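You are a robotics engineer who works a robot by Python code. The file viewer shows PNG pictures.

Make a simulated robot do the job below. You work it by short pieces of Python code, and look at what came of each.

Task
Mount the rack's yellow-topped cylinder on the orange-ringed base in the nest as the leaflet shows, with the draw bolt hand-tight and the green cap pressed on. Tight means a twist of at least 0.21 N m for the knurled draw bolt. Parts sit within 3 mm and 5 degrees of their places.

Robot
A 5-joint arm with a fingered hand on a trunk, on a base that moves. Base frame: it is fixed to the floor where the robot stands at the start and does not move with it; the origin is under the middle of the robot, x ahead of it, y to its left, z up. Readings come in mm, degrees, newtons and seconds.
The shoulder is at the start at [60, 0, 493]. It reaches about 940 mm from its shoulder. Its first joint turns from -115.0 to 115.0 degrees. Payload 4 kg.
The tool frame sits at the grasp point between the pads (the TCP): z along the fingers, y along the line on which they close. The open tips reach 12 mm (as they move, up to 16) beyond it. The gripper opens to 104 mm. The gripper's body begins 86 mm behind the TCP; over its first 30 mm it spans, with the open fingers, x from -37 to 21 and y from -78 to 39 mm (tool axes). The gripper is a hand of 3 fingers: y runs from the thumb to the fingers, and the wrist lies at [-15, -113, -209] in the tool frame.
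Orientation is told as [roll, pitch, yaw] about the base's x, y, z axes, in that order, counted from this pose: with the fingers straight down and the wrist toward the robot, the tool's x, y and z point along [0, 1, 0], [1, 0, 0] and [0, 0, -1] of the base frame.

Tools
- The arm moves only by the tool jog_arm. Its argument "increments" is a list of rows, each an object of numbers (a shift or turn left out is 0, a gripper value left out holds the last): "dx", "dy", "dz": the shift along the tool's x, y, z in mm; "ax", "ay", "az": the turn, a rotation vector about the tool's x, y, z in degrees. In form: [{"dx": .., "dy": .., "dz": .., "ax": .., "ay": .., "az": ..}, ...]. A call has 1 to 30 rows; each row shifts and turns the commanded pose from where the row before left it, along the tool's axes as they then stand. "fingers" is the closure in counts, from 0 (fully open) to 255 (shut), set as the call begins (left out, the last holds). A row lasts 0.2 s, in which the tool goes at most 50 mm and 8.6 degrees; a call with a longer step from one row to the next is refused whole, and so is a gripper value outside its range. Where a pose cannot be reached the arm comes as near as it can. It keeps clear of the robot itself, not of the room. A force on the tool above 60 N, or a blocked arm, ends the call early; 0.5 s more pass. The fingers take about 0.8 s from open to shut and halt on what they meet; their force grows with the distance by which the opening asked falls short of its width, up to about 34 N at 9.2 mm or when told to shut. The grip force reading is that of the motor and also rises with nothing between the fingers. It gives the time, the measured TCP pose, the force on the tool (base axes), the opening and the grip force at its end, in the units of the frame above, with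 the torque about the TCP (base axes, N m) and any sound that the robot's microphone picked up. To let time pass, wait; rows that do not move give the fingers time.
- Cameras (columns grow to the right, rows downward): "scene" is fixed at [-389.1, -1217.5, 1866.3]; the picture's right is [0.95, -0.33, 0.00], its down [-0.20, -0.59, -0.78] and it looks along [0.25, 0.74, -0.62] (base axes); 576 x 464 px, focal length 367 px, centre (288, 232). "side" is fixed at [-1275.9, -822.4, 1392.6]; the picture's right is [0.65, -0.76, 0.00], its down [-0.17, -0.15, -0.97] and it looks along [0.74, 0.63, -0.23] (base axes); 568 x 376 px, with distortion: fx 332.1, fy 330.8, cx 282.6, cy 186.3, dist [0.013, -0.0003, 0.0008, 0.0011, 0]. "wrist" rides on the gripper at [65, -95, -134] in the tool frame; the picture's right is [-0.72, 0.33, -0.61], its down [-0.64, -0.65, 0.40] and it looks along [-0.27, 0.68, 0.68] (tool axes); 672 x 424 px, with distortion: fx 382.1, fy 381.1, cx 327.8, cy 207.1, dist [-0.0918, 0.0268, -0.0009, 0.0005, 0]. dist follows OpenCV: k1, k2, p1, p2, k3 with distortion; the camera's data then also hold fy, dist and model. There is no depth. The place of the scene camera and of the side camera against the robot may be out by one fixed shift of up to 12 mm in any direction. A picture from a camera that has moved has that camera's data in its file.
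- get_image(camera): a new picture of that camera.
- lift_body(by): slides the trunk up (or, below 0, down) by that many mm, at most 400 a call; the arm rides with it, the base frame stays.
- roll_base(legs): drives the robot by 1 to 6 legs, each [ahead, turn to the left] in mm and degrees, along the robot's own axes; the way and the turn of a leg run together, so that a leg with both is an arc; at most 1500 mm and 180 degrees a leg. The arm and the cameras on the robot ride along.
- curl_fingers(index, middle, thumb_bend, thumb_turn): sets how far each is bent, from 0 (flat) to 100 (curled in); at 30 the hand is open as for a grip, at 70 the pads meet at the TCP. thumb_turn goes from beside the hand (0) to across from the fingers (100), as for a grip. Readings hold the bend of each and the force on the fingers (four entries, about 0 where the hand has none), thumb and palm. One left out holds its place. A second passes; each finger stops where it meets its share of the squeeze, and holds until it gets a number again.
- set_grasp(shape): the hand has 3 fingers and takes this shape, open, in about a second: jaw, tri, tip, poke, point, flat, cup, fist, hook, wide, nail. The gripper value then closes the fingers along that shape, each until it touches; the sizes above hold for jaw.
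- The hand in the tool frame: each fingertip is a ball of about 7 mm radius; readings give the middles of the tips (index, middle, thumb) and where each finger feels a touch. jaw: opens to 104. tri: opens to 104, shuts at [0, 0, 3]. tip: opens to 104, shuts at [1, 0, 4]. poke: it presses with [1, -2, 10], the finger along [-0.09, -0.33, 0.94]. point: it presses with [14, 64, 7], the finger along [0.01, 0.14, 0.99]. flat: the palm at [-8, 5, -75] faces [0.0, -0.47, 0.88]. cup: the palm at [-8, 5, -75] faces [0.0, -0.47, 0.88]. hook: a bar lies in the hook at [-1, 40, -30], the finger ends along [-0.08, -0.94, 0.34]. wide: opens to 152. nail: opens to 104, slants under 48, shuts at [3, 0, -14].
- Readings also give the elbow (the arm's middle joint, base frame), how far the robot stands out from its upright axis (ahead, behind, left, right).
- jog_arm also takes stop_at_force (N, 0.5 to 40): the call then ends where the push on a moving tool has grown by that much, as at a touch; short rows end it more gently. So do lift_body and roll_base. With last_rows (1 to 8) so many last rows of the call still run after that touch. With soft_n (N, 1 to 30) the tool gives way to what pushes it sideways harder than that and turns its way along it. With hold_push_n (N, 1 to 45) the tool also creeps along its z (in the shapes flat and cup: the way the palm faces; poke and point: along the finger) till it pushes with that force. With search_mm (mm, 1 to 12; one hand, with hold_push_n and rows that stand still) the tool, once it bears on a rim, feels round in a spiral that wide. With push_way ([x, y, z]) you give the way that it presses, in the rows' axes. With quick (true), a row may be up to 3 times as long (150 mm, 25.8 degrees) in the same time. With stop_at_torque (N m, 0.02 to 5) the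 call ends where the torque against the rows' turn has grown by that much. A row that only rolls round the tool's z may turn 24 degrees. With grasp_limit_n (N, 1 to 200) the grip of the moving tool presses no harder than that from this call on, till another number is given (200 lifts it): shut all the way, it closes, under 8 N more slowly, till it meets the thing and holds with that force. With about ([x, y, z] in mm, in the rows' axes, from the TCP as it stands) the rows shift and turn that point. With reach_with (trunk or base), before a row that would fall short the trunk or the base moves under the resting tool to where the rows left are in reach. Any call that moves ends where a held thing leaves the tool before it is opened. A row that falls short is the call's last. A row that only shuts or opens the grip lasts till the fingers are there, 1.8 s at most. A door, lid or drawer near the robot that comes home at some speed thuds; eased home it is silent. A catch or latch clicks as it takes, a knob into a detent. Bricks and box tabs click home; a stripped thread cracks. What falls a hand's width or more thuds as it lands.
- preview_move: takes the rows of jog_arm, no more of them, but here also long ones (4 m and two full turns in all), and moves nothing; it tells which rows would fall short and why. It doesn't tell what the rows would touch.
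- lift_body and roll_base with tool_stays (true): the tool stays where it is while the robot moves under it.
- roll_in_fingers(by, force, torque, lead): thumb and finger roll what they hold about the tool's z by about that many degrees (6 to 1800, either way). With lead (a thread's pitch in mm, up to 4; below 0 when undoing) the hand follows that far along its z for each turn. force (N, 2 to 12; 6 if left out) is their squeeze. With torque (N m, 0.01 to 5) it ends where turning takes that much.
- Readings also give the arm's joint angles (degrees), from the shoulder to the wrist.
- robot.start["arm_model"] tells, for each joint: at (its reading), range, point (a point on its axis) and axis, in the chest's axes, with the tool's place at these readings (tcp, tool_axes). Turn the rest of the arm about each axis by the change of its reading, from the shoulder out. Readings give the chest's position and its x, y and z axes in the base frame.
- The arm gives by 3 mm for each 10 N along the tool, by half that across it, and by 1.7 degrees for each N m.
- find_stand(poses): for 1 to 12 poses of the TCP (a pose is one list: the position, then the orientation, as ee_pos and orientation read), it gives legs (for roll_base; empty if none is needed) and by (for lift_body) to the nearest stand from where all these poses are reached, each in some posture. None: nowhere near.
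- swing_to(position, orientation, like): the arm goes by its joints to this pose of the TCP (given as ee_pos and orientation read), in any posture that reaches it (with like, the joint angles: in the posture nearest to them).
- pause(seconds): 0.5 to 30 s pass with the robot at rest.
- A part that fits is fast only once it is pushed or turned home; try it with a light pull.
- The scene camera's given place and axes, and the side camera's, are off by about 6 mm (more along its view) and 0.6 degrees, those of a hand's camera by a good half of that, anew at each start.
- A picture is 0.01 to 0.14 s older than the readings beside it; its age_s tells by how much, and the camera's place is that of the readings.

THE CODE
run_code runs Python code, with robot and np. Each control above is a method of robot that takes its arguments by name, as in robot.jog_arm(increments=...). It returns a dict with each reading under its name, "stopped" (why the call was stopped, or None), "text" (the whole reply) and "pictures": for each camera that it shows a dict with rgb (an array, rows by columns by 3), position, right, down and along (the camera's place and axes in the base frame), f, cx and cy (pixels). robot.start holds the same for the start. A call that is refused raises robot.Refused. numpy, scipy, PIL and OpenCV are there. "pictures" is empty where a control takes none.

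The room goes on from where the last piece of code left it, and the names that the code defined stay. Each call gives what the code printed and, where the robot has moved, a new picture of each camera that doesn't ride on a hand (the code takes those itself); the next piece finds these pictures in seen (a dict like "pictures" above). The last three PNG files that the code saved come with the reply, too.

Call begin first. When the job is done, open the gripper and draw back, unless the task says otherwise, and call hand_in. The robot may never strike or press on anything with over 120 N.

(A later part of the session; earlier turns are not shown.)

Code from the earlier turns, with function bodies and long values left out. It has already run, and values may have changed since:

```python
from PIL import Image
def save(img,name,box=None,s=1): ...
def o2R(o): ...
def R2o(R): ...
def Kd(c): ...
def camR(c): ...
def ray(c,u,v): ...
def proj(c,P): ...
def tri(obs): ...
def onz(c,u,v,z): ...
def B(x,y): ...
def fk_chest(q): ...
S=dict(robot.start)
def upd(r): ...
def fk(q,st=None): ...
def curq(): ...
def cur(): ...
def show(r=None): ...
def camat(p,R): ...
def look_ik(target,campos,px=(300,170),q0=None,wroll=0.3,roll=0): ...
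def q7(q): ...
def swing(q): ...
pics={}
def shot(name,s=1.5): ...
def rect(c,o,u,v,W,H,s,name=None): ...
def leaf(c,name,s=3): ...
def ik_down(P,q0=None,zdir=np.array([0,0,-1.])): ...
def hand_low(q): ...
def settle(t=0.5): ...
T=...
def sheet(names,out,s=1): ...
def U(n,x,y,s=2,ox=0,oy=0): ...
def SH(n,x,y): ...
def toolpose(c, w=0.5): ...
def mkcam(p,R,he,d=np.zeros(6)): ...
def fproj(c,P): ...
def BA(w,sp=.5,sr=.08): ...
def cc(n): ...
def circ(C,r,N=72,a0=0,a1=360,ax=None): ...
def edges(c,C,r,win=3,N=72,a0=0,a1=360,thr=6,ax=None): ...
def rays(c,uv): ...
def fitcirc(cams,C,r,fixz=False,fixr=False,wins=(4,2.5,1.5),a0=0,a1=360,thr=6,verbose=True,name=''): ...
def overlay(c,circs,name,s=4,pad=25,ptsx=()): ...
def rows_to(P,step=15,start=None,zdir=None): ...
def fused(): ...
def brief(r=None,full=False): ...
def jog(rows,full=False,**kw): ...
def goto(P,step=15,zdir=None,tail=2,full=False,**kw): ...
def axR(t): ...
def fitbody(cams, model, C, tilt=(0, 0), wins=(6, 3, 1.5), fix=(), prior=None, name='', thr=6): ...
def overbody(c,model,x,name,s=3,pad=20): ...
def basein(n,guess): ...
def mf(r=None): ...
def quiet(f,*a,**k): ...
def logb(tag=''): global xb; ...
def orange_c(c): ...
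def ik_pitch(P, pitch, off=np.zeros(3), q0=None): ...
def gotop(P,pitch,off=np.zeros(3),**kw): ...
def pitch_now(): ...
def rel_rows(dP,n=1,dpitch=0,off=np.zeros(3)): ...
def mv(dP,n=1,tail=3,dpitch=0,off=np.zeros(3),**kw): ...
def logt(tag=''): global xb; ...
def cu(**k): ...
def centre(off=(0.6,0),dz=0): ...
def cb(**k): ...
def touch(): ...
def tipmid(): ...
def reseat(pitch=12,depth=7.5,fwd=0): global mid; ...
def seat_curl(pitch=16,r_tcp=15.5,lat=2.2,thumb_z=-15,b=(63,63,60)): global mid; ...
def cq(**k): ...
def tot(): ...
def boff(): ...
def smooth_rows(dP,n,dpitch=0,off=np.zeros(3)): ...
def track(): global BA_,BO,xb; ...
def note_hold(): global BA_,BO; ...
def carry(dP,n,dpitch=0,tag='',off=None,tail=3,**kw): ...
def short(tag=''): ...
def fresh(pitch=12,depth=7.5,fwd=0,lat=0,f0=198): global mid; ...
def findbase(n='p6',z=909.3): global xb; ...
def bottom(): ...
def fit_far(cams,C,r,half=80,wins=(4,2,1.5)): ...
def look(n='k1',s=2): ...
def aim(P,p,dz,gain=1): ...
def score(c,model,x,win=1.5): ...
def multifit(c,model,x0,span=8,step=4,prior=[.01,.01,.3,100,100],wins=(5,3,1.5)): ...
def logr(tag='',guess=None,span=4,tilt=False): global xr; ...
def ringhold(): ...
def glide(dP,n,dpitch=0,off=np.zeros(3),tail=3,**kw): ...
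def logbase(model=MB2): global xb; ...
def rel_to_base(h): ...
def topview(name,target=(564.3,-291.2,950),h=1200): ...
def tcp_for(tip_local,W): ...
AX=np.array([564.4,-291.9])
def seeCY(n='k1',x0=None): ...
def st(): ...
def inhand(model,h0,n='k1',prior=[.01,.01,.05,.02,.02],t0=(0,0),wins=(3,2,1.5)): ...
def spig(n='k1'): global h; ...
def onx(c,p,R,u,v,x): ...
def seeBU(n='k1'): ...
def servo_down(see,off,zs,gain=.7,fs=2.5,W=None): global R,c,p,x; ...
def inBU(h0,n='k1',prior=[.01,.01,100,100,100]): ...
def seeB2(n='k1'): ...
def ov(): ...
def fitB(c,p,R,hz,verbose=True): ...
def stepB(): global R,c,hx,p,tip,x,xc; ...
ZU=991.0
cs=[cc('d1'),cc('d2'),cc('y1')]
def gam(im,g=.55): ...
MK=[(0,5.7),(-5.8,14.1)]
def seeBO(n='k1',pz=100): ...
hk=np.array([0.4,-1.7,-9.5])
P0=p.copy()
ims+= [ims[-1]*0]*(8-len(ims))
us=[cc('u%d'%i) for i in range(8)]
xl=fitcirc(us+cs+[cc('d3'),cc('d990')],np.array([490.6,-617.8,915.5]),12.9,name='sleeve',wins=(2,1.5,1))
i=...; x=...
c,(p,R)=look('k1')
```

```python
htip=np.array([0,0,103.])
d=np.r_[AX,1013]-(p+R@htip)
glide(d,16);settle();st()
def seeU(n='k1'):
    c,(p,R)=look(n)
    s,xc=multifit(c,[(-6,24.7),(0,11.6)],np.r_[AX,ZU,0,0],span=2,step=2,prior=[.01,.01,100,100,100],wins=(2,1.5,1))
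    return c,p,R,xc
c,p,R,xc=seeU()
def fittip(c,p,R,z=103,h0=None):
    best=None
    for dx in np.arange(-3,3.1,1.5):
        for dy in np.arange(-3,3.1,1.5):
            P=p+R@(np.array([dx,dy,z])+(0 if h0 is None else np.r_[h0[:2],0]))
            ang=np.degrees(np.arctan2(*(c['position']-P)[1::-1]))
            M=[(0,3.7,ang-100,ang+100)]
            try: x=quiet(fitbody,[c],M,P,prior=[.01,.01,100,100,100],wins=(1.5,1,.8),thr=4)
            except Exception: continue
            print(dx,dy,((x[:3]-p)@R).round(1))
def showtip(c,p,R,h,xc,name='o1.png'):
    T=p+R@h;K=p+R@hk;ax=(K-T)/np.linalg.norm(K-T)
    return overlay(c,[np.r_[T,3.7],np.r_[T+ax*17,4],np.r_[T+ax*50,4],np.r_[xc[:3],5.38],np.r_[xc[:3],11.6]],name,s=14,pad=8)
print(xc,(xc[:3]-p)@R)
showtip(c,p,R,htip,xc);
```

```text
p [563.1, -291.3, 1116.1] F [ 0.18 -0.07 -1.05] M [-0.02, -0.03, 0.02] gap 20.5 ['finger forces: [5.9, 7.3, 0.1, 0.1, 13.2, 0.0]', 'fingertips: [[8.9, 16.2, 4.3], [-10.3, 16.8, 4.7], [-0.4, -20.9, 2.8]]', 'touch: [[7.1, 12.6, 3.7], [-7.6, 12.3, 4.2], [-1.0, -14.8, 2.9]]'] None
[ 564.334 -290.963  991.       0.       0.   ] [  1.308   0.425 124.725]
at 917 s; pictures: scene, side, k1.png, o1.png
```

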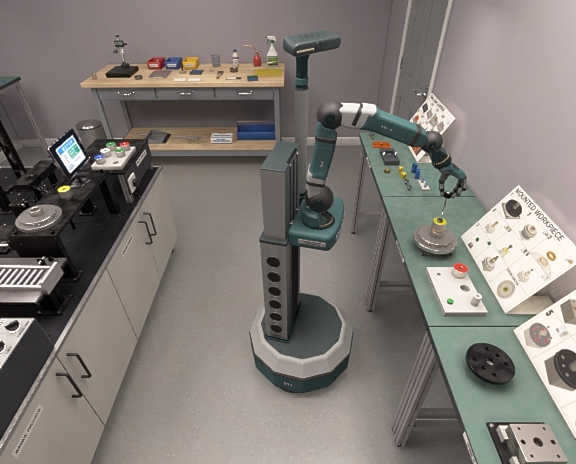

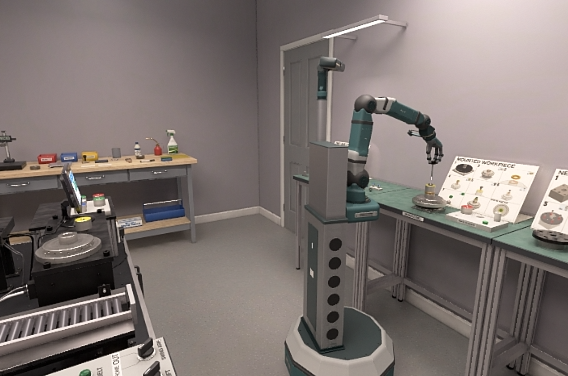

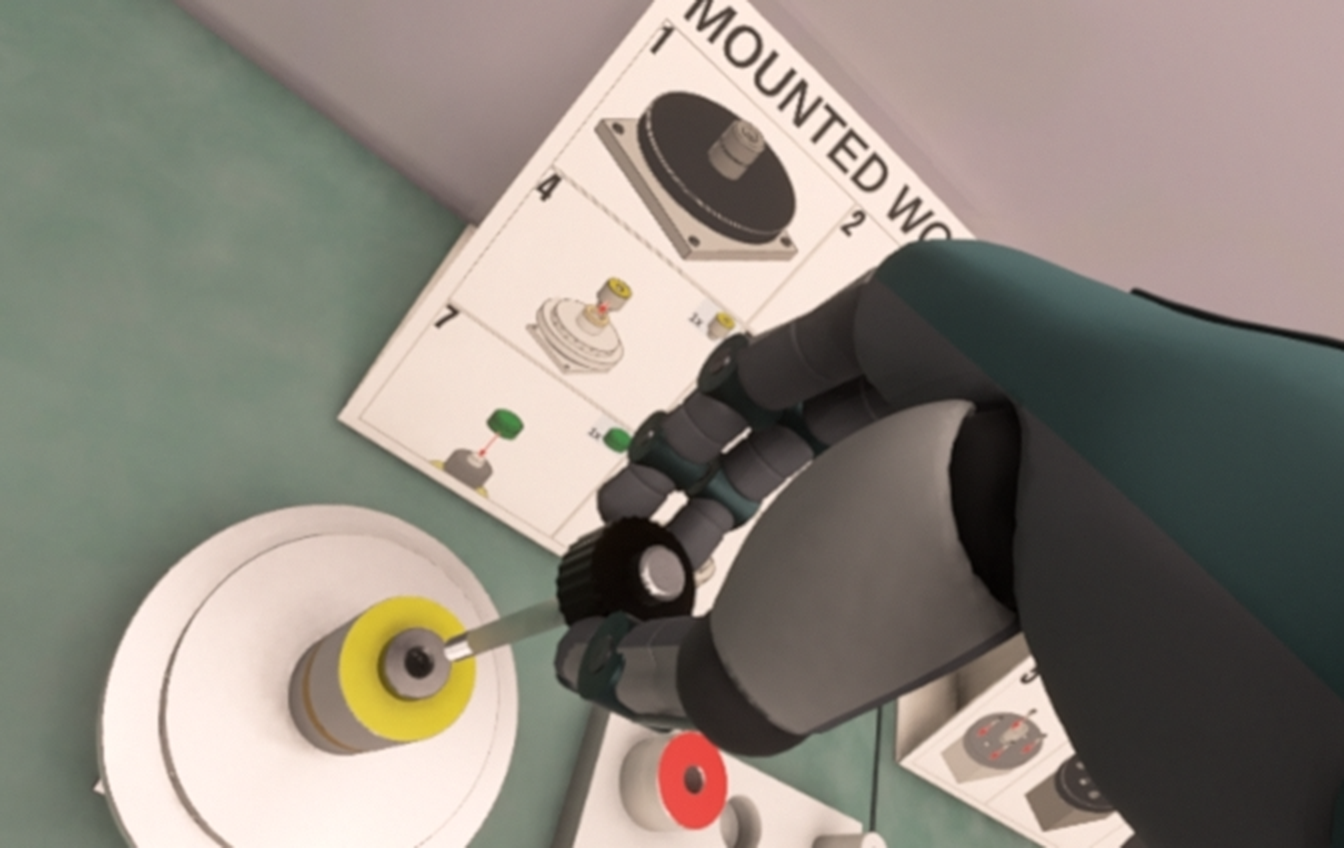

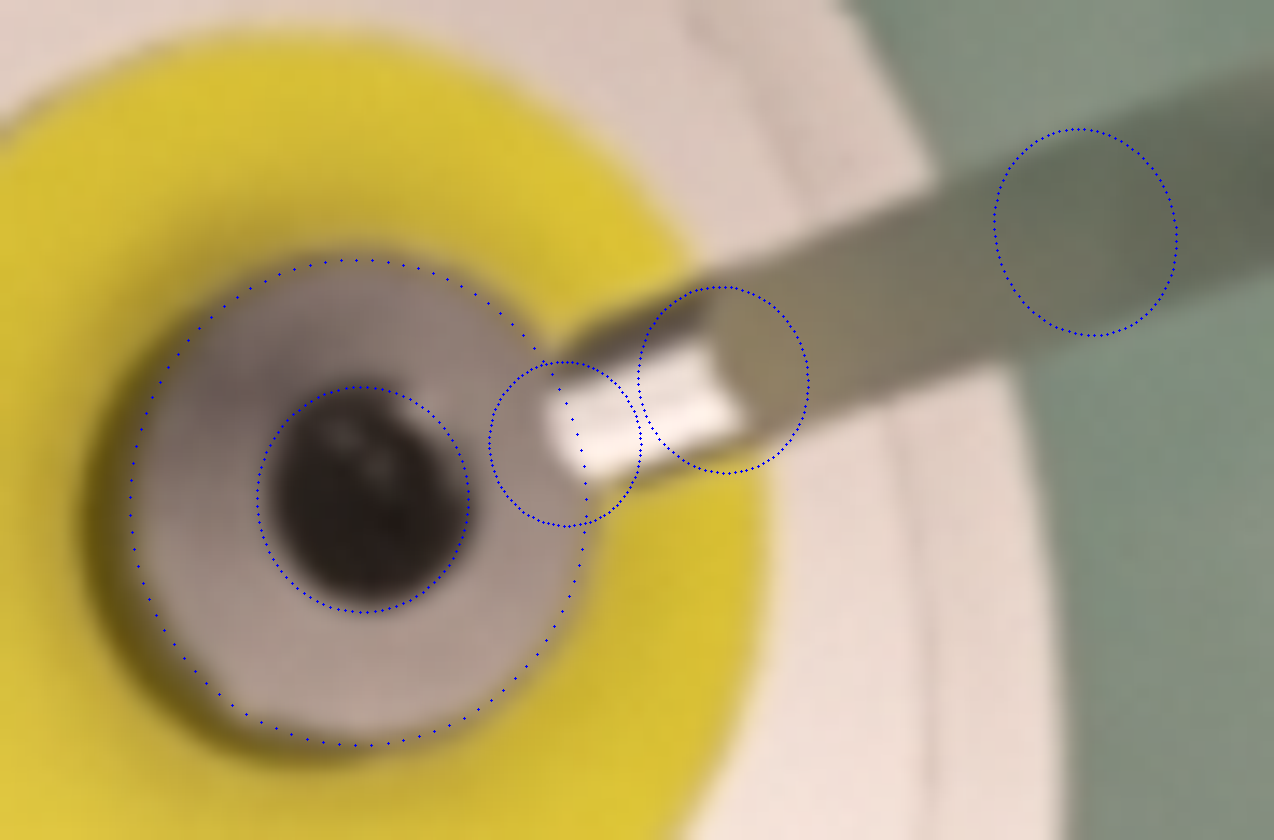

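```python
uv=fproj(c,p+R@htip)[0]+[3.7,-2.5];print(uv)
def ontool(c,p,R,uv,z):
    o,w=ray(c,*uv);o=(o-p)@R;w=w@R
    return o+w*(z-o[2])/w[2]
for z in (94,96,98,100,102): print(ontool(c,p,R,uv,z))
x=fitbody([c],MK,p+R@np.array([-.5,-1.5,-9]),prior=[.01,.01,100,100,100],wins=(2,1.5,1));print((x[:3]-p)@R)
htip=ontool(c,p,R,uv,97.5);UVT=uv.copy()
showtip(c,p,R,htip,xc);
```

```text
[226.619 324.699]
[ 1.268 -0.859 94.   ]
[ 0.702 -0.057 96.   ]
[ 0.136  0.745 98.   ]
[ -0.43    1.547 100.   ]
[ -0.996   2.348 102.   ]
 [ 561.45 -291.42 1124.73   -0.     -0.  ] n 104 mad 0.18
[-0.538 -1.841 -9.   ]
at 917 s; pictures: o1.png
```

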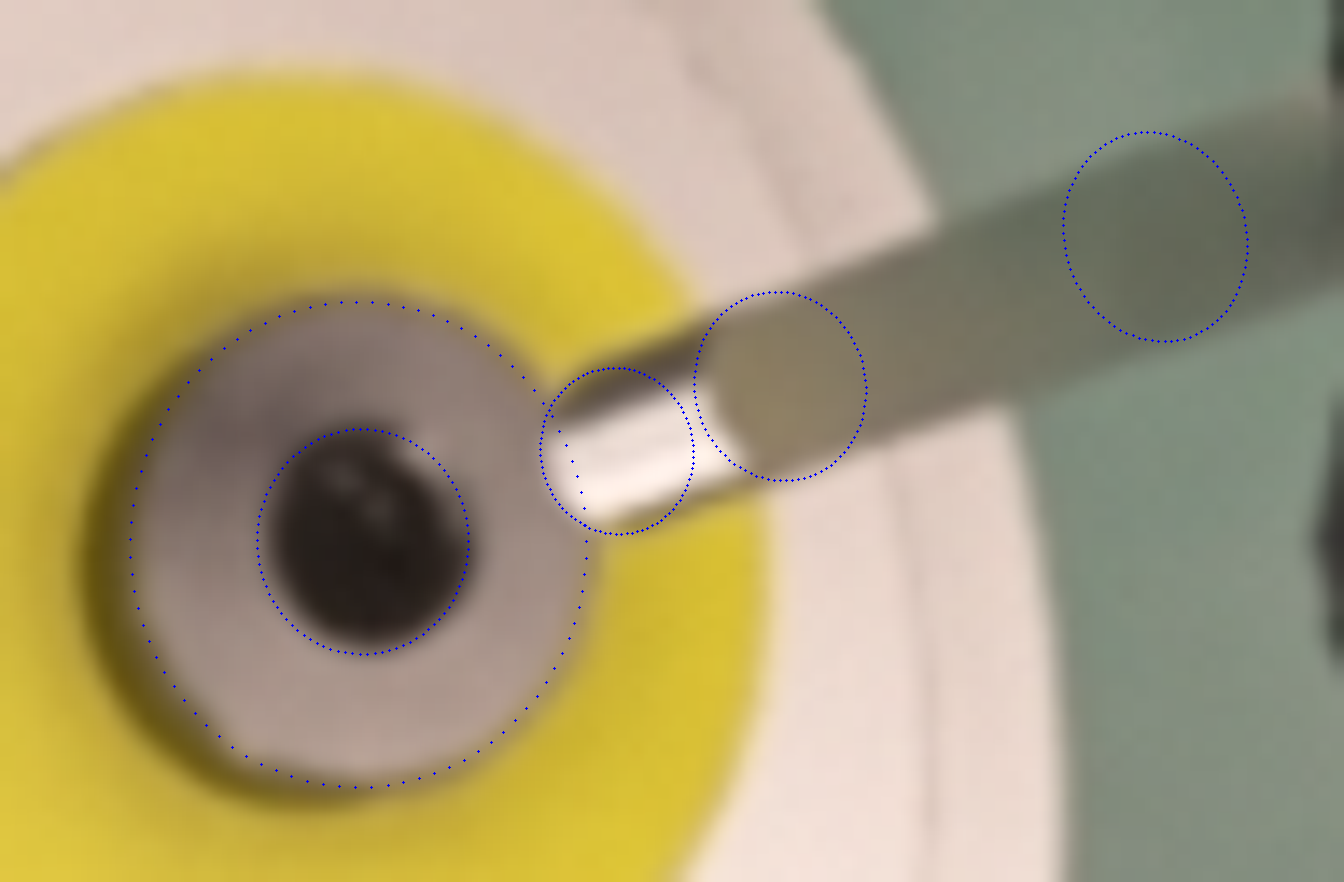

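```python
def stepU(dz,g=.6,lim=1.0,fs=2):
    global c,p,R,xc,T
    T=p+R@htip;e=xc[:2]-T[:2]
    mv(np.r_[np.clip(e*g,-lim,lim),dz],n=max(1,int(abs(dz)/3)),stop_at_force=fs,off=htip);s=S['stopped'];m=mf()
    c,p,R,xc=seeU();T=p+R@htip
    print('p',p.round(1),'T',T.round(1),'hole',xc[:2].round(1),'e',(xc[:2]-T[:2]).round(1),'F',m,s)
    return m[2]>0 or bool(s)
for dz in (-10,-6,-4,-2,-2):
    if stepU(dz,g=.7,lim=2): break
showtip(c,p,R,htip,xc);
```

```text
p [ 563.3 -290.5 1106.5] T [ 563.9 -290.4 1009. ] hole [ 563.5 -289.8] e [-0.4  0.6] F [ 0.26  0.1  -1.43] None
p [ 564.2 -289.8 1101.3] T [ 564.8 -289.6 1003.8] hole [ 564.3 -291. ] e [-0.5 -1.4] F [ 0.13 -0.55 -1.52] None
p [ 562.6 -291.5 1096.7] T [ 563.2 -291.5  999.2] hole [ 563.1 -290.9] e [-0.1  0.6] F [ 0.03 -0.01 -1.48] None
p [ 562.3 -291.  1094.9] T [ 563.  -290.9  997.4] hole [ 563.5 -291. ] e [ 0.5 -0. ] F [-0.31 -0.07 -1.71] None
p [ 563.  -290.8 1092.4] T [ 563.6 -290.7  994.9] hole [ 563.5 -290.8] e [-0.1 -0.1] F [ 0.01  0.04 -1.35] None
at 923 s; pictures: scene, side, k1.png, o1.png
```

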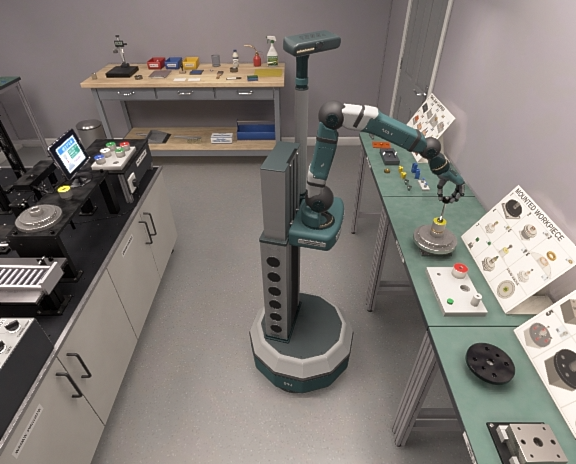

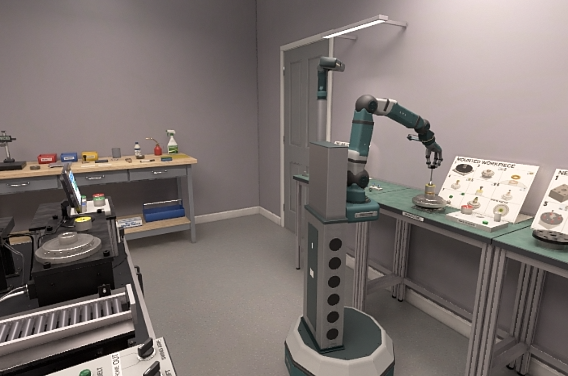

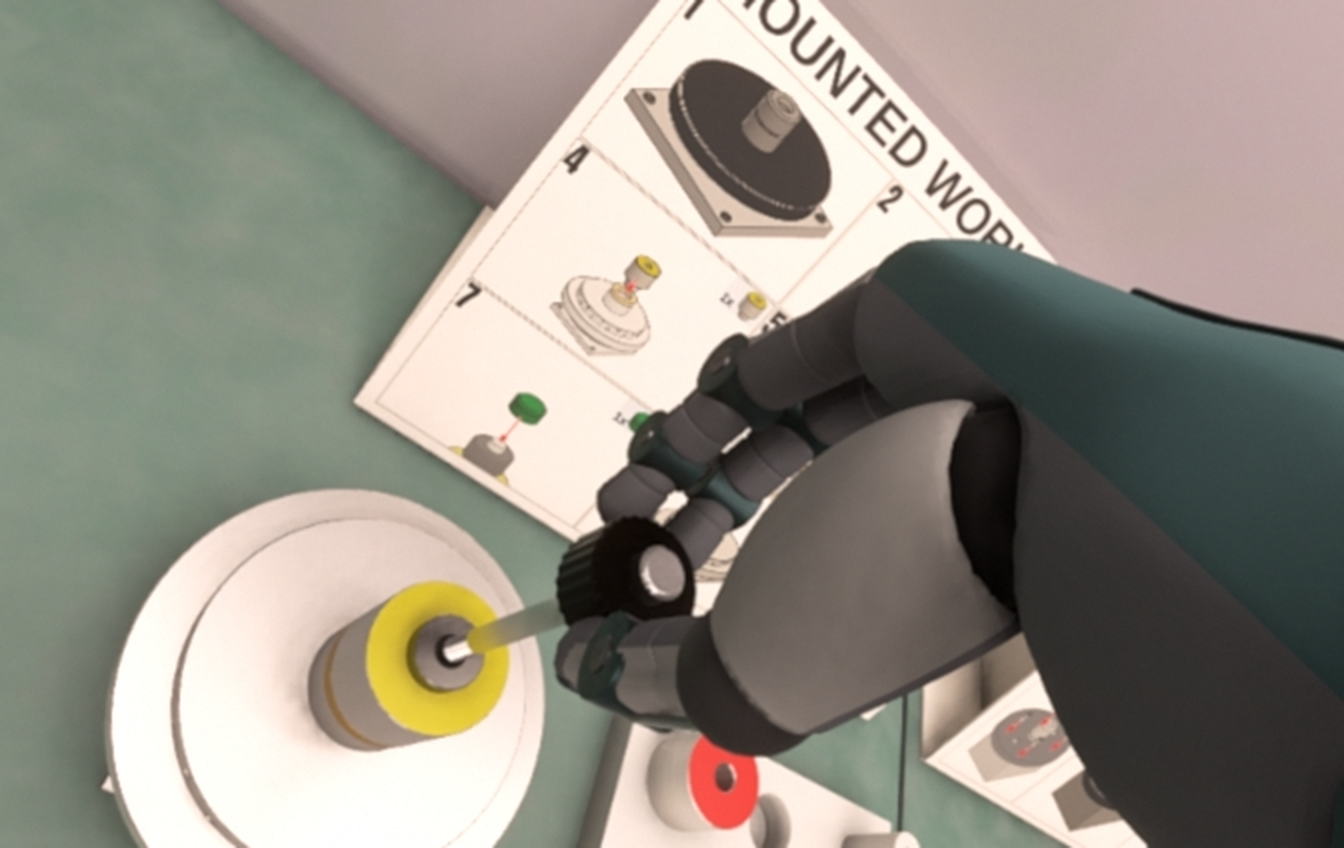

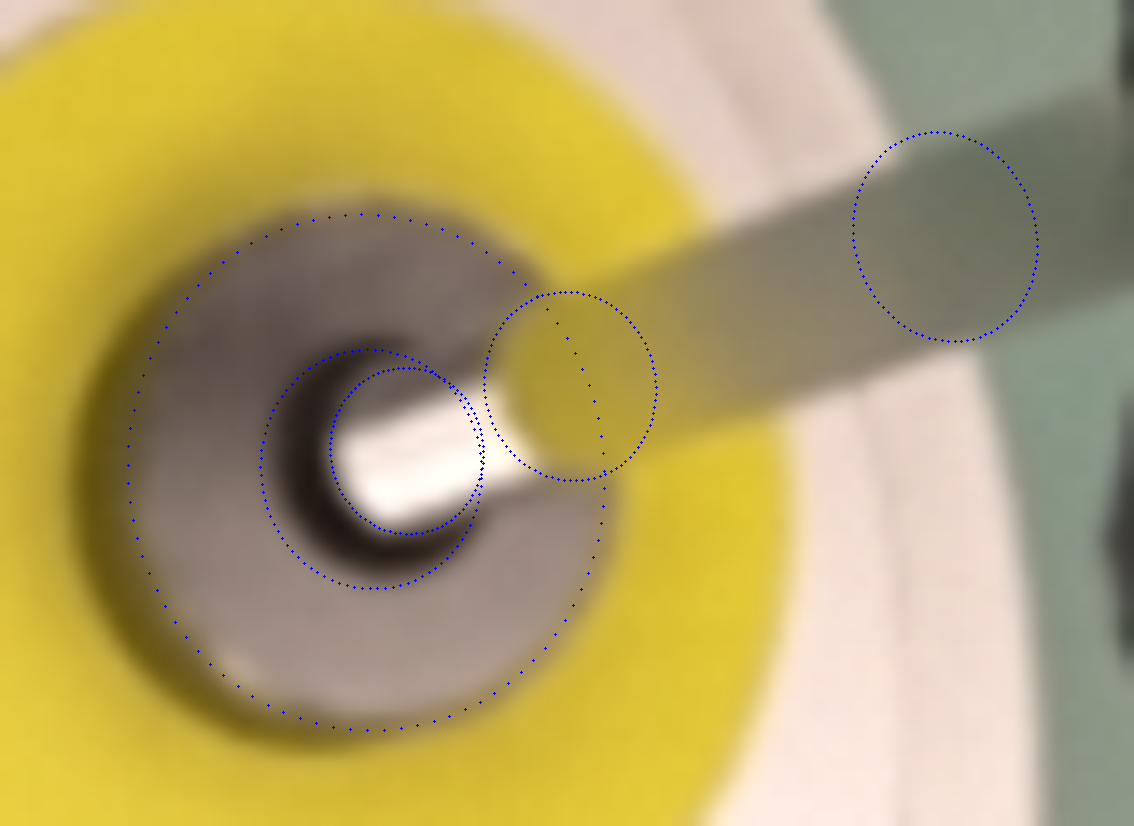

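```python
def seeU(n='k1'):
    c,(p,R)=look(n)
    s,xc=multifit(c,[(-6,24.7),(0,11.9)],np.r_[AX,ZU,0,0],span=2,step=2,prior=[.01,.01,100,100,100],wins=(2,1.5,1))
    return c,p,R,xc
for i in range(8):
    if stepU(-2,g=.5,lim=.7): break
st()
showtip(c,p,R,htip,xc);
```

```text
p [ 562.7 -291.  1090.3] T [ 563.3 -291.   992.8] hole [ 563.3 -291.4] e [-0.  -0.3] F [-0.29 -0.28 -1.19] None
p [ 563.4 -290.9 1088. ] T [ 563.9 -290.7  990.5] hole [ 563.7 -291.2] e [-0.2 -0.5] F [-0.13  0.2  -1.3 ] None
p [ 563.7 -290.7 1085.8] T [ 564.2 -290.5  988.3] hole [ 563.9 -291. ] e [-0.3 -0.5] F [ 0.11  0.41 -1.28] None
p [ 563.4 -291.5 1084.6] T [ 564.  -291.5  987.1] hole [ 563.6 -291.2] e [-0.4  0.3] F [ 0.36 -0.09 -1.05] None
p [ 562.2 -290.3 1082.1] T [ 562.7 -290.3  984.6] hole [ 562.8 -289.8] e [0.1 0.5] F [ 0.15  0.27 -1.01] None
p [ 562.4 -290.2 1079.9] T [ 562.9 -290.1  982.4] hole [ 562.8 -290. ] e [-0.1  0.1] F [ 0.21  0.13 -1.34] None
p [ 563.9 -290.3 1078. ] T [ 564.5 -290.1  980.5] hole [ 564.2 -289.8] e [-0.3  0.3] F [-0.19 -0.3  -1.07] None
p [ 563.3 -291.9 1076.4] T [ 563.9 -291.8  978.9] hole [ 563.7 -291.1] e [-0.2  0.7] F [ 0.13  0.08 -0.99] None
  p [563.5, -292.0, 1076.2] F [ 0.13  0.08 -0.99] M [0.0, 0.01, 0.02] gap 20.5 ['finger forces: [6.0, 7.3, 0.0, 0.0, 13.2, 0.0]', 'fingertips: [[8.9, 16.2, 4.3], [-10.3, 16.8, 4.7], [-0.4, -20.9, 2.8]]', 'touch: [[7.1, 11.8, 4.5], [-7.3, 12.8, 3.9], [-1.3, -15.4, 3.2]]'] None
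at 931 s; pictures: scene, side, k1.png, o1.png
```

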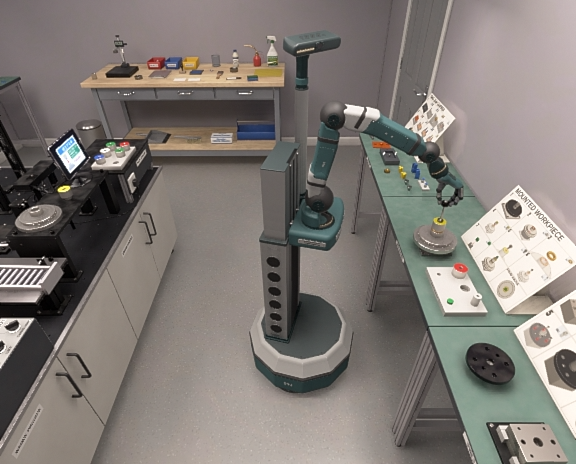

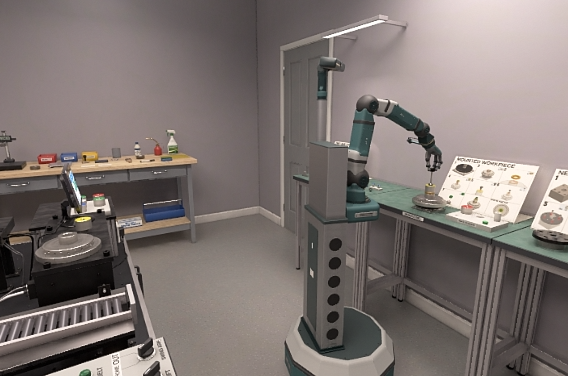

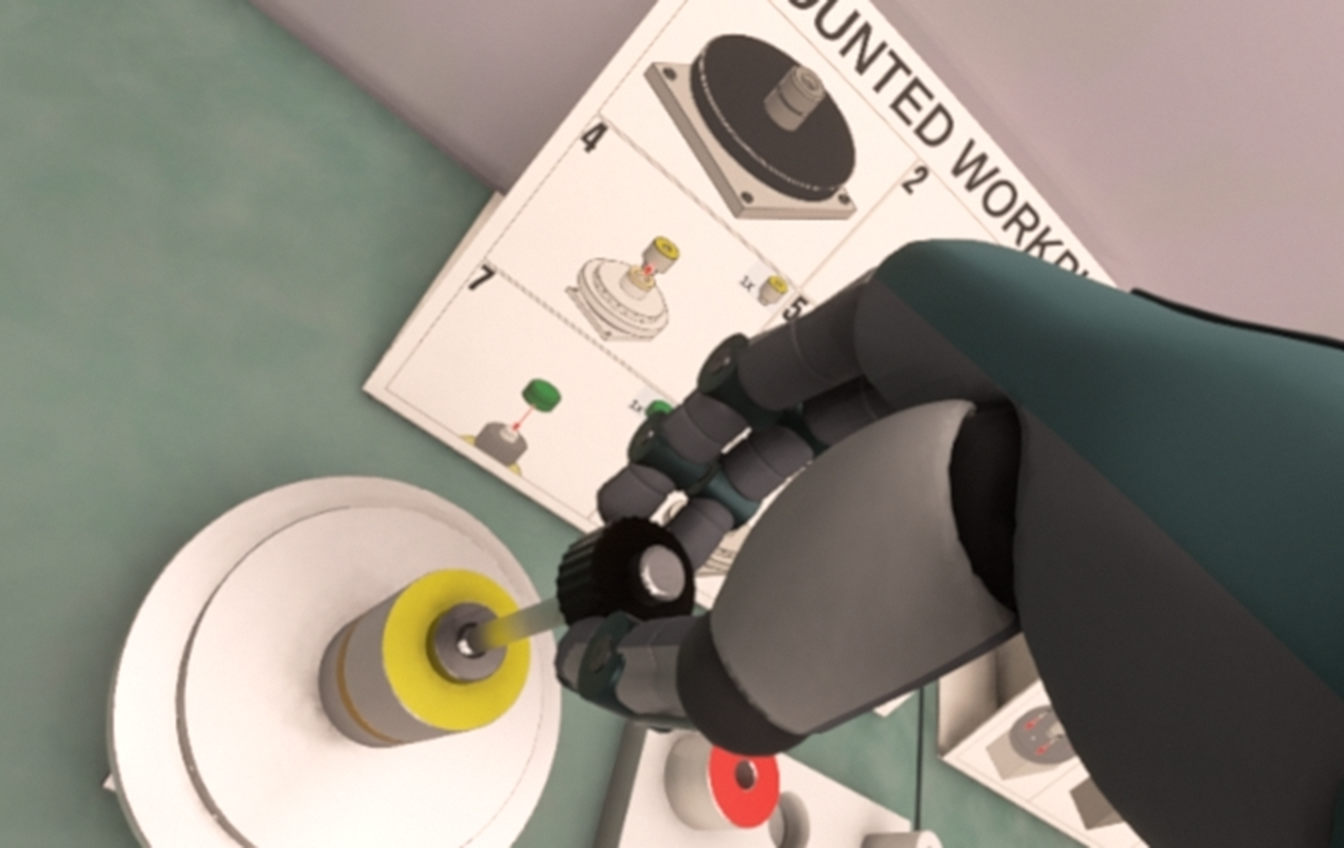

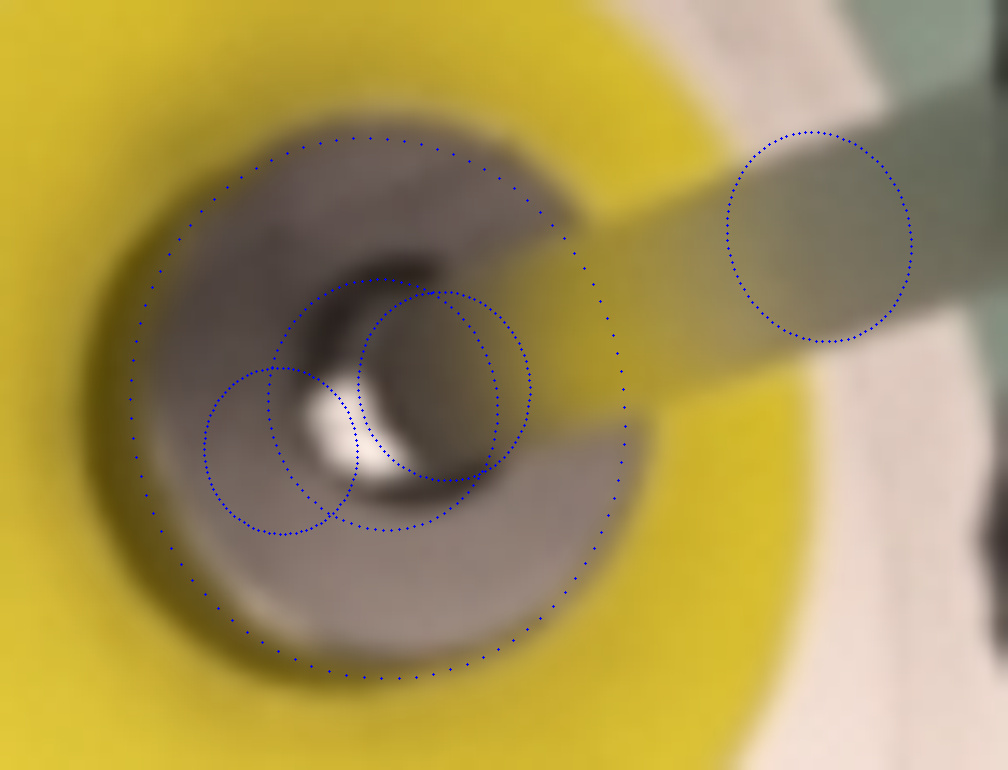

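```python
ZU=992.6
def seeU(n='k1'):
    c,(p,R)=look(n)
    s,xc=multifit(c,[(-7.7,24.7),(0,11.9)],np.r_[AX,ZU,0,0],span=2,step=2,prior=[.01,.01,100,100,100],wins=(2,1.5,1))
    return c,p,R,xc
hkn=np.array([-0.6,-1.2,3.5])
def stepV(dz,g=.5,lim=.7,fs=2):
    global c,p,R,xc,T
    def sh():
        f=np.clip((p[2]-ZU-3.5)/94,0,1);return p+R@(hkn+f*(htip-hkn))
    e=xc[:2]-sh()[:2]
    mv(np.r_[np.clip(e*g,-lim,lim),dz],n=max(1,int(abs(dz)/2.5)),stop_at_force=fs);s=S['stopped'];m=mf()
    c,p,R,xc=seeU();T=p+R@htip
    print('p',p.round(1),'T',T.round(1),'hole',xc[:2].round(1),'e',(xc[:2]-sh()[:2]).round(1),'F',m,s)
    return m[2]>0.3 or bool(s)
c,p,R,xc=seeU()
while p[2]>1019:
    if stepV(-5): break
else:
    for i in range(12):
        if stepV(-1.5): break
st()
```

```text
p [ 563.4 -291.5 1071. ] T [ 564.  -291.4  973.5] hole [ 563.6 -291. ] e [0.1 0.5] F [ 0.13  0.25 -1.08] None
p [ 563.  -291.5 1066.9] T [ 563.5 -291.4  969.4] hole [ 563.7 -291.7] e [ 0.7 -0.3] F [-0.11 -0.07 -1.07] None
p [ 563.9 -290.5 1060.7] T [ 564.5 -290.5  963.2] hole [ 563.7 -290.8] e [-0.2 -0.3] F [ 0.18 -0.11 -1.21] None
p [ 562.8 -291.  1055.2] T [ 563.4 -290.9  957.7] hole [ 562.4 -291. ] e [-0.3 -0.1] F [ 0.19 -0.24 -1.23] None
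p [ 563.7 -291.5 1051.5] T [ 564.3 -291.3  954. ] hole [ 563.2 -291.8] e [-0.2 -0.4] F [-0.01 -0.38 -0.86] None
p [ 564.1 -290.3 1045.8] T [ 564.8 -290.3  948.3] hole [ 564.  -290.6] e [ 0.1 -0.3] F [ 0.36  0.28 -1.32] None
p [ 563.2 -292.3 1041.4] T [ 563.9 -292.3  943.9] hole [ 563.  -292.2] e [0.1 0.1] F [ 0.33  0.36 -1.4 ] None
p [ 562.6 -291.2 1037.3] T [ 563.3 -291.2  939.8] hole [ 562.4 -291.6] e [ 0.3 -0.4] F [ 0.27  0.36 -0.88] None
p [ 563.5 -292.1 1031.9] T [ 564.1 -292.1  934.4] hole [ 563.9 -293.1] e [ 0.9 -1. ] F [ 0.4   0.26 -1.19] None
p [ 563.8 -291.4 1025.6] T [ 564.4 -291.4  928.1] hole [ 563.7 -292.1] e [ 0.6 -0.7] F [ 0.48  0.15 -1.66] None
p [ 563.3 -292.  1021.6] T [ 563.8 -292.1  924.1] hole [ 563.1 -292.9] e [ 0.6 -1. ] F [ 0.13  0.39 -0.81] None
p [ 564.4 -292.3 1015.5] T [ 565.  -292.5  918. ] hole [ 563.8 -292.6] e [ 0.3 -0.3] F [ 0.3   0.72 -0.82] None
p [ 563.8 -292.5 1014.9] T [ 564.3 -292.6  917.4] hole [ 563.2 -291.7] e [0.3 0.8] F [-0.01  0.73 -0.82] None
p [ 564.5 -290.9 1013. ] T [ 564.9 -291.   915.5] hole [ 563.7 -290.5] e [0.3 0.5] F [ 0.47  1.71 -1.29] stopped in row 3: the force on the tool changed by as much as was asked; the commanded pose now lies on the row's line, as far along as the tool got
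  p [565.0, -291.1, 1012.9] F [ 0.47  1.71 -1.29] M [-0.01, 0.0, 0.02] gap 20.8 ['finger forces: [7.9, 7.5, 0.1, 0.1, 13.7, 0.0]', 'fingertips: [[9.1, 16.0, 4.5], [-8.2, 17.1, 4.0], [1.4, -19.7, 3.5]]', 'touch: [[6.6, 12.5, 3.7], [-6.0, 12.5, 3.9], [-0.2, -14.8, 3.4]]'] stopped in row 3: the force on the tool changed by as much as was asked; the commanded pose now lies on the row's line, as far along as the tool got
at 947 s; pictures: scene, side, k1.png
```

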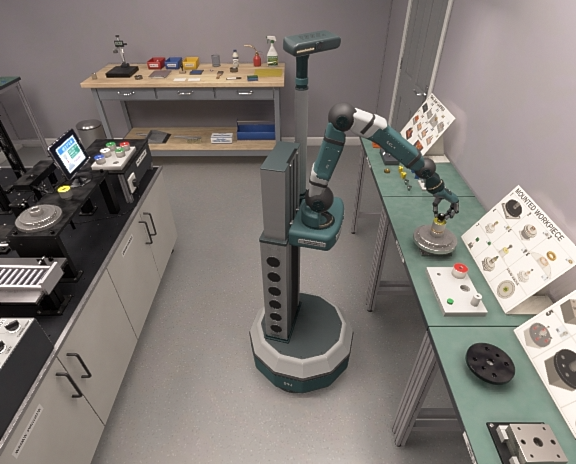

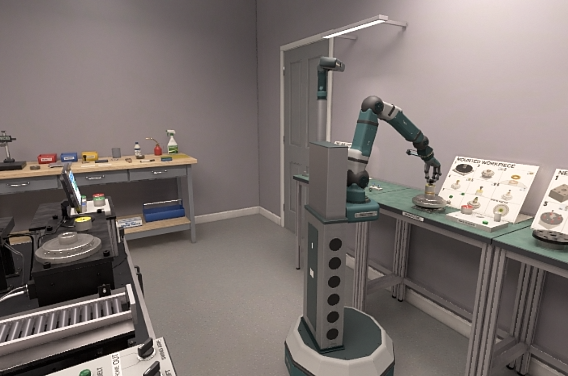

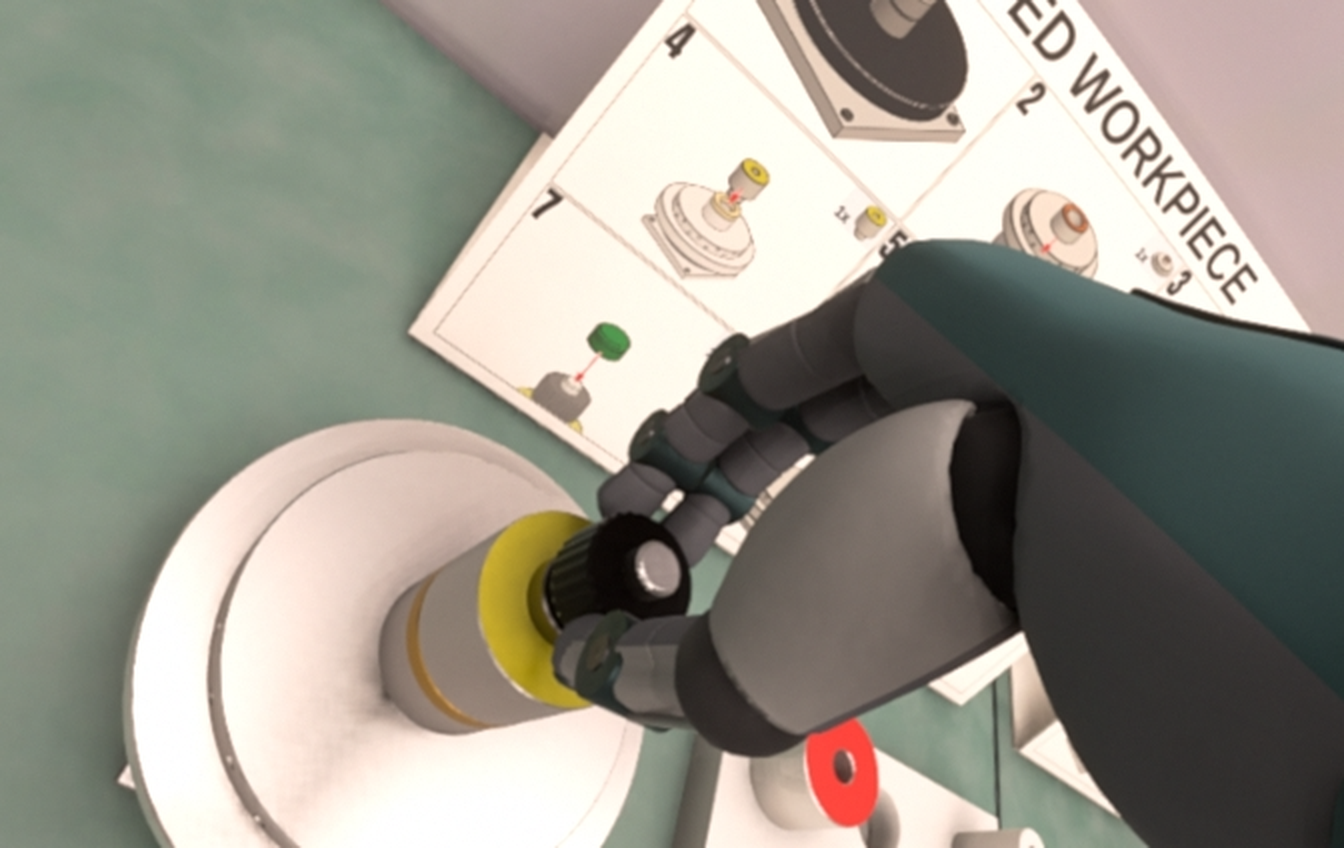

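```python
for i in range(12):
    m=mf()
    mv(np.r_[np.clip(m[:2]*.35,-.6,.6),-1.0],n=1,stop_at_force=4)
    c,(p,R)=look('k1')
    x=quiet(fitbody,[c],MK,p+R@np.array([.5,-1.5,-9]),prior=[.01,.01,100,100,100],wins=(2,1.5,1))
    print(p.round(1),mf(),((x[:3]-p)@R).round(1),S['stopped'],[l for l in S['text'].split('\n') if 'sound' in l])
    if mf()[2]>1.5: break
st()
```

```text
[ 564.8 -292.1 1011.6] [ 0.38  0.96 -1.96] [ 0.8 -1.9 -9. ] None []
[ 564.9 -292.  1011.5] [-0.2   0.65 -0.62] [ 0.5 -1.8 -9. ] None []
[ 564.9 -292.  1011.5] [ 0.11  0.12 -0.36] [ 0.5 -1.8 -9. ] None []
[ 564.8 -291.9 1011.2] [ 0.23 -0.01  2.  ] [ 0.5 -1.5 -9. ] None []
  p [564.8, -291.9, 1011.8] F [ 0.23 -0.01  2.  ] M [-0.01, 0.0, 0.02] gap 20.6 ['finger forces: [7.3, 8.6, 0.0, 0.0, 13.6, 0.1]', 'fingertips: [[9.1, 16.0, 4.5], [-8.2, 17.1, 4.0], [1.4, -19.7, 3.5]]', 'touch: [[7.6, 13.1, 3.6], [-6.4, 13.4, 4.2], [0.3, -15.1, 2.8]]'] None
at 951 s; pictures: scene, side, k1.png
```

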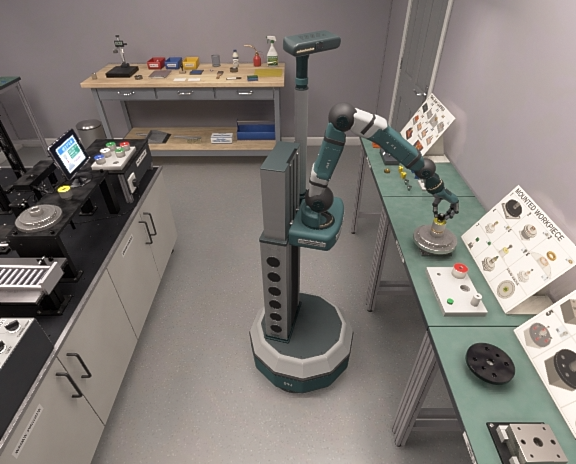

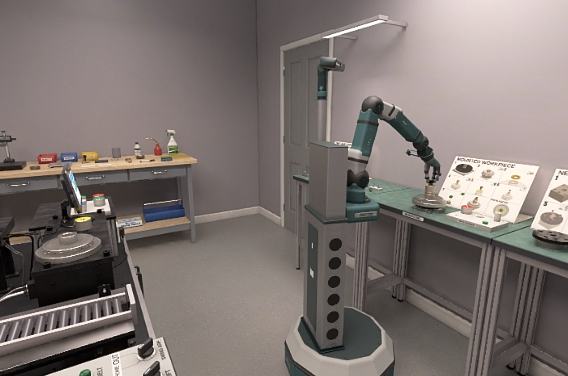

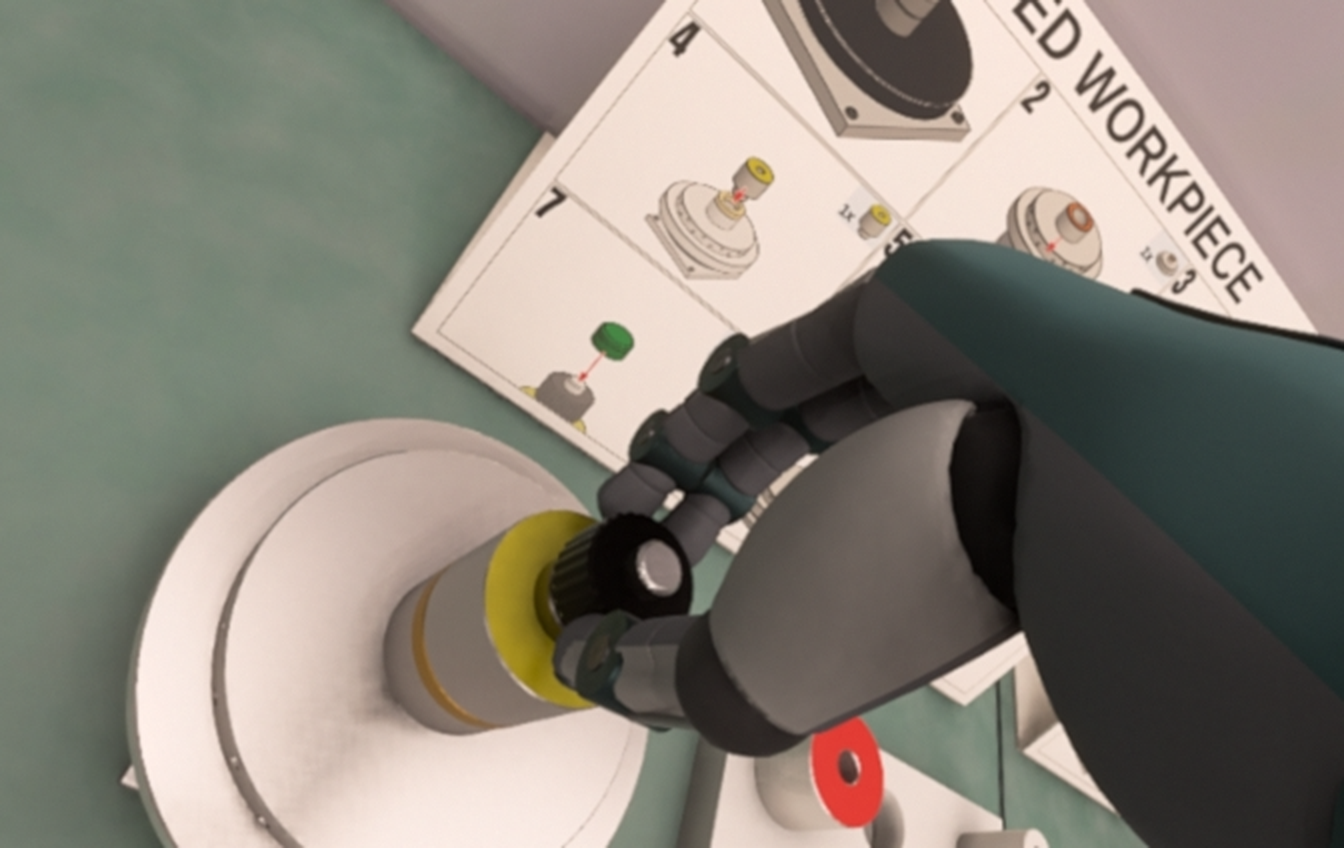

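```python
mv([0,0,-0.8],tail=3);st()
mv([0,0,1.8],tail=3);st()
mv([0,0,0],tail=4,fingers=130);st()
BO=np.r_[AX,1020.3]
c,p,R,x=seeBO('e0')
glide([0,0,45],6);c,p,R,x=seeBO('e1')
r=upd(robot.set_grasp(shape='tip'));st()
mv([0,0,0],tail=4,fingers=150);st()
c,p,R,x=seeBO('e2')
c=dict(c);c['rgb']=gam(c['rgb'])
overbody(c,MK+[(-20,14.1),(992.6-x[2],12),(985-x[2],24.7)],x,'o1.png',s=8,pad=12)
```

```text
p [565.4, -291.3, 1010.8] F [-0.03  0.06  4.37] M [-0.04, 0.09, -0.01] gap 20.7 ['finger forces: [7.3, 8.9, 0.0, 0.0, 14.1, 0.0]', 'fingertips: [[9.1, 16.0, 4.5], [-8.2, 17.1, 4.0], [1.4, -19.7, 3.5]]', 'touch: [[7.1, 12.9, 4.2], [-6.6, 13.1, 3.7], [0.3, -15.1, 2.8]]'] None
  p [565.4, -291.3, 1010.9] F [ 0.11 -0.42  3.06] M [0.02, 0.01, -0.02] gap 20.7 ['finger forces: [7.4, 8.9, 0.0, 0.0, 13.9, 0.1]', 'fingertips: [[9.1, 16.0, 4.5], [-8.2, 17.1, 4.0], [1.4, -19.7, 3.5]]', 'touch: [[6.6, 13.4, 4.0], [-5.8, 13.4, 3.3], [-0.2, -14.4, 3.3]]'] None
  p [565.5, -291.3, 1010.9] F [-0.05 -0.09  0.05] M [0.02, -0.01, -0.03] gap 48.5 ['finger forces: [0.1, 0.0, 0.0, 0.0, 0.0, 0.0]', 'fingertips: [[8.8, 31.9, 4.0], [-8.8, 32.8, 3.8], [0.2, -33.5, 2.7]]'] None
p [ 565.1 -291.5 1011.2] [  0.   -0.1 -27. ] bolt [ 564.  -290.5 1020.3] in tool [ 0.4 -1.5 -9.1] score 83.00 [-0.05 -0.09  0.05] []
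p [ 564.4 -290.5 1055.7] [ -0.  -0. -27.] bolt [ 563.7 -290.5 1020.3] in tool [-0.3 -0.6 35.4] score 82.00 [-0.07  0.    0.1 ] []
  p [564.8, -289.9, 1056.1] F [-0.3  0.3  0.2] M [0.02, 0.0, 0.02] gap 92.3 ['finger forces: [0.1, 0.1, 0.0, 0.0, 0.1, 0.0]', 'fingertips: [[0.8, 57.7, 2.2], [-8.8, -3.3, -43.0], [0.2, -59.0, 2.2]]'] None
  p [564.8, -289.9, 1056.0] F [ 0.13 -0.04 -0.13] M [0.02, -0.01, 0.0] gap 42.4 ['finger forces: [0.0, 0.0, 0.0, 0.0, 0.0, 0.0]', 'fingertips: [[-0.1, 29.2, 4.3], [-8.7, -3.3, -47.2], [0.0, -29.8, 3.5]]'] None
p [ 564.4 -290.5 1055.6] [ -0.  -0. -27.] bolt [ 563.8 -290.5 1020.3] in tool [-0.2 -0.4 35.3] score 78.00 [ 0.13 -0.04 -0.13] []
at 961 s; pictures: scene, side, e1.png, e2.png, o1.png
```

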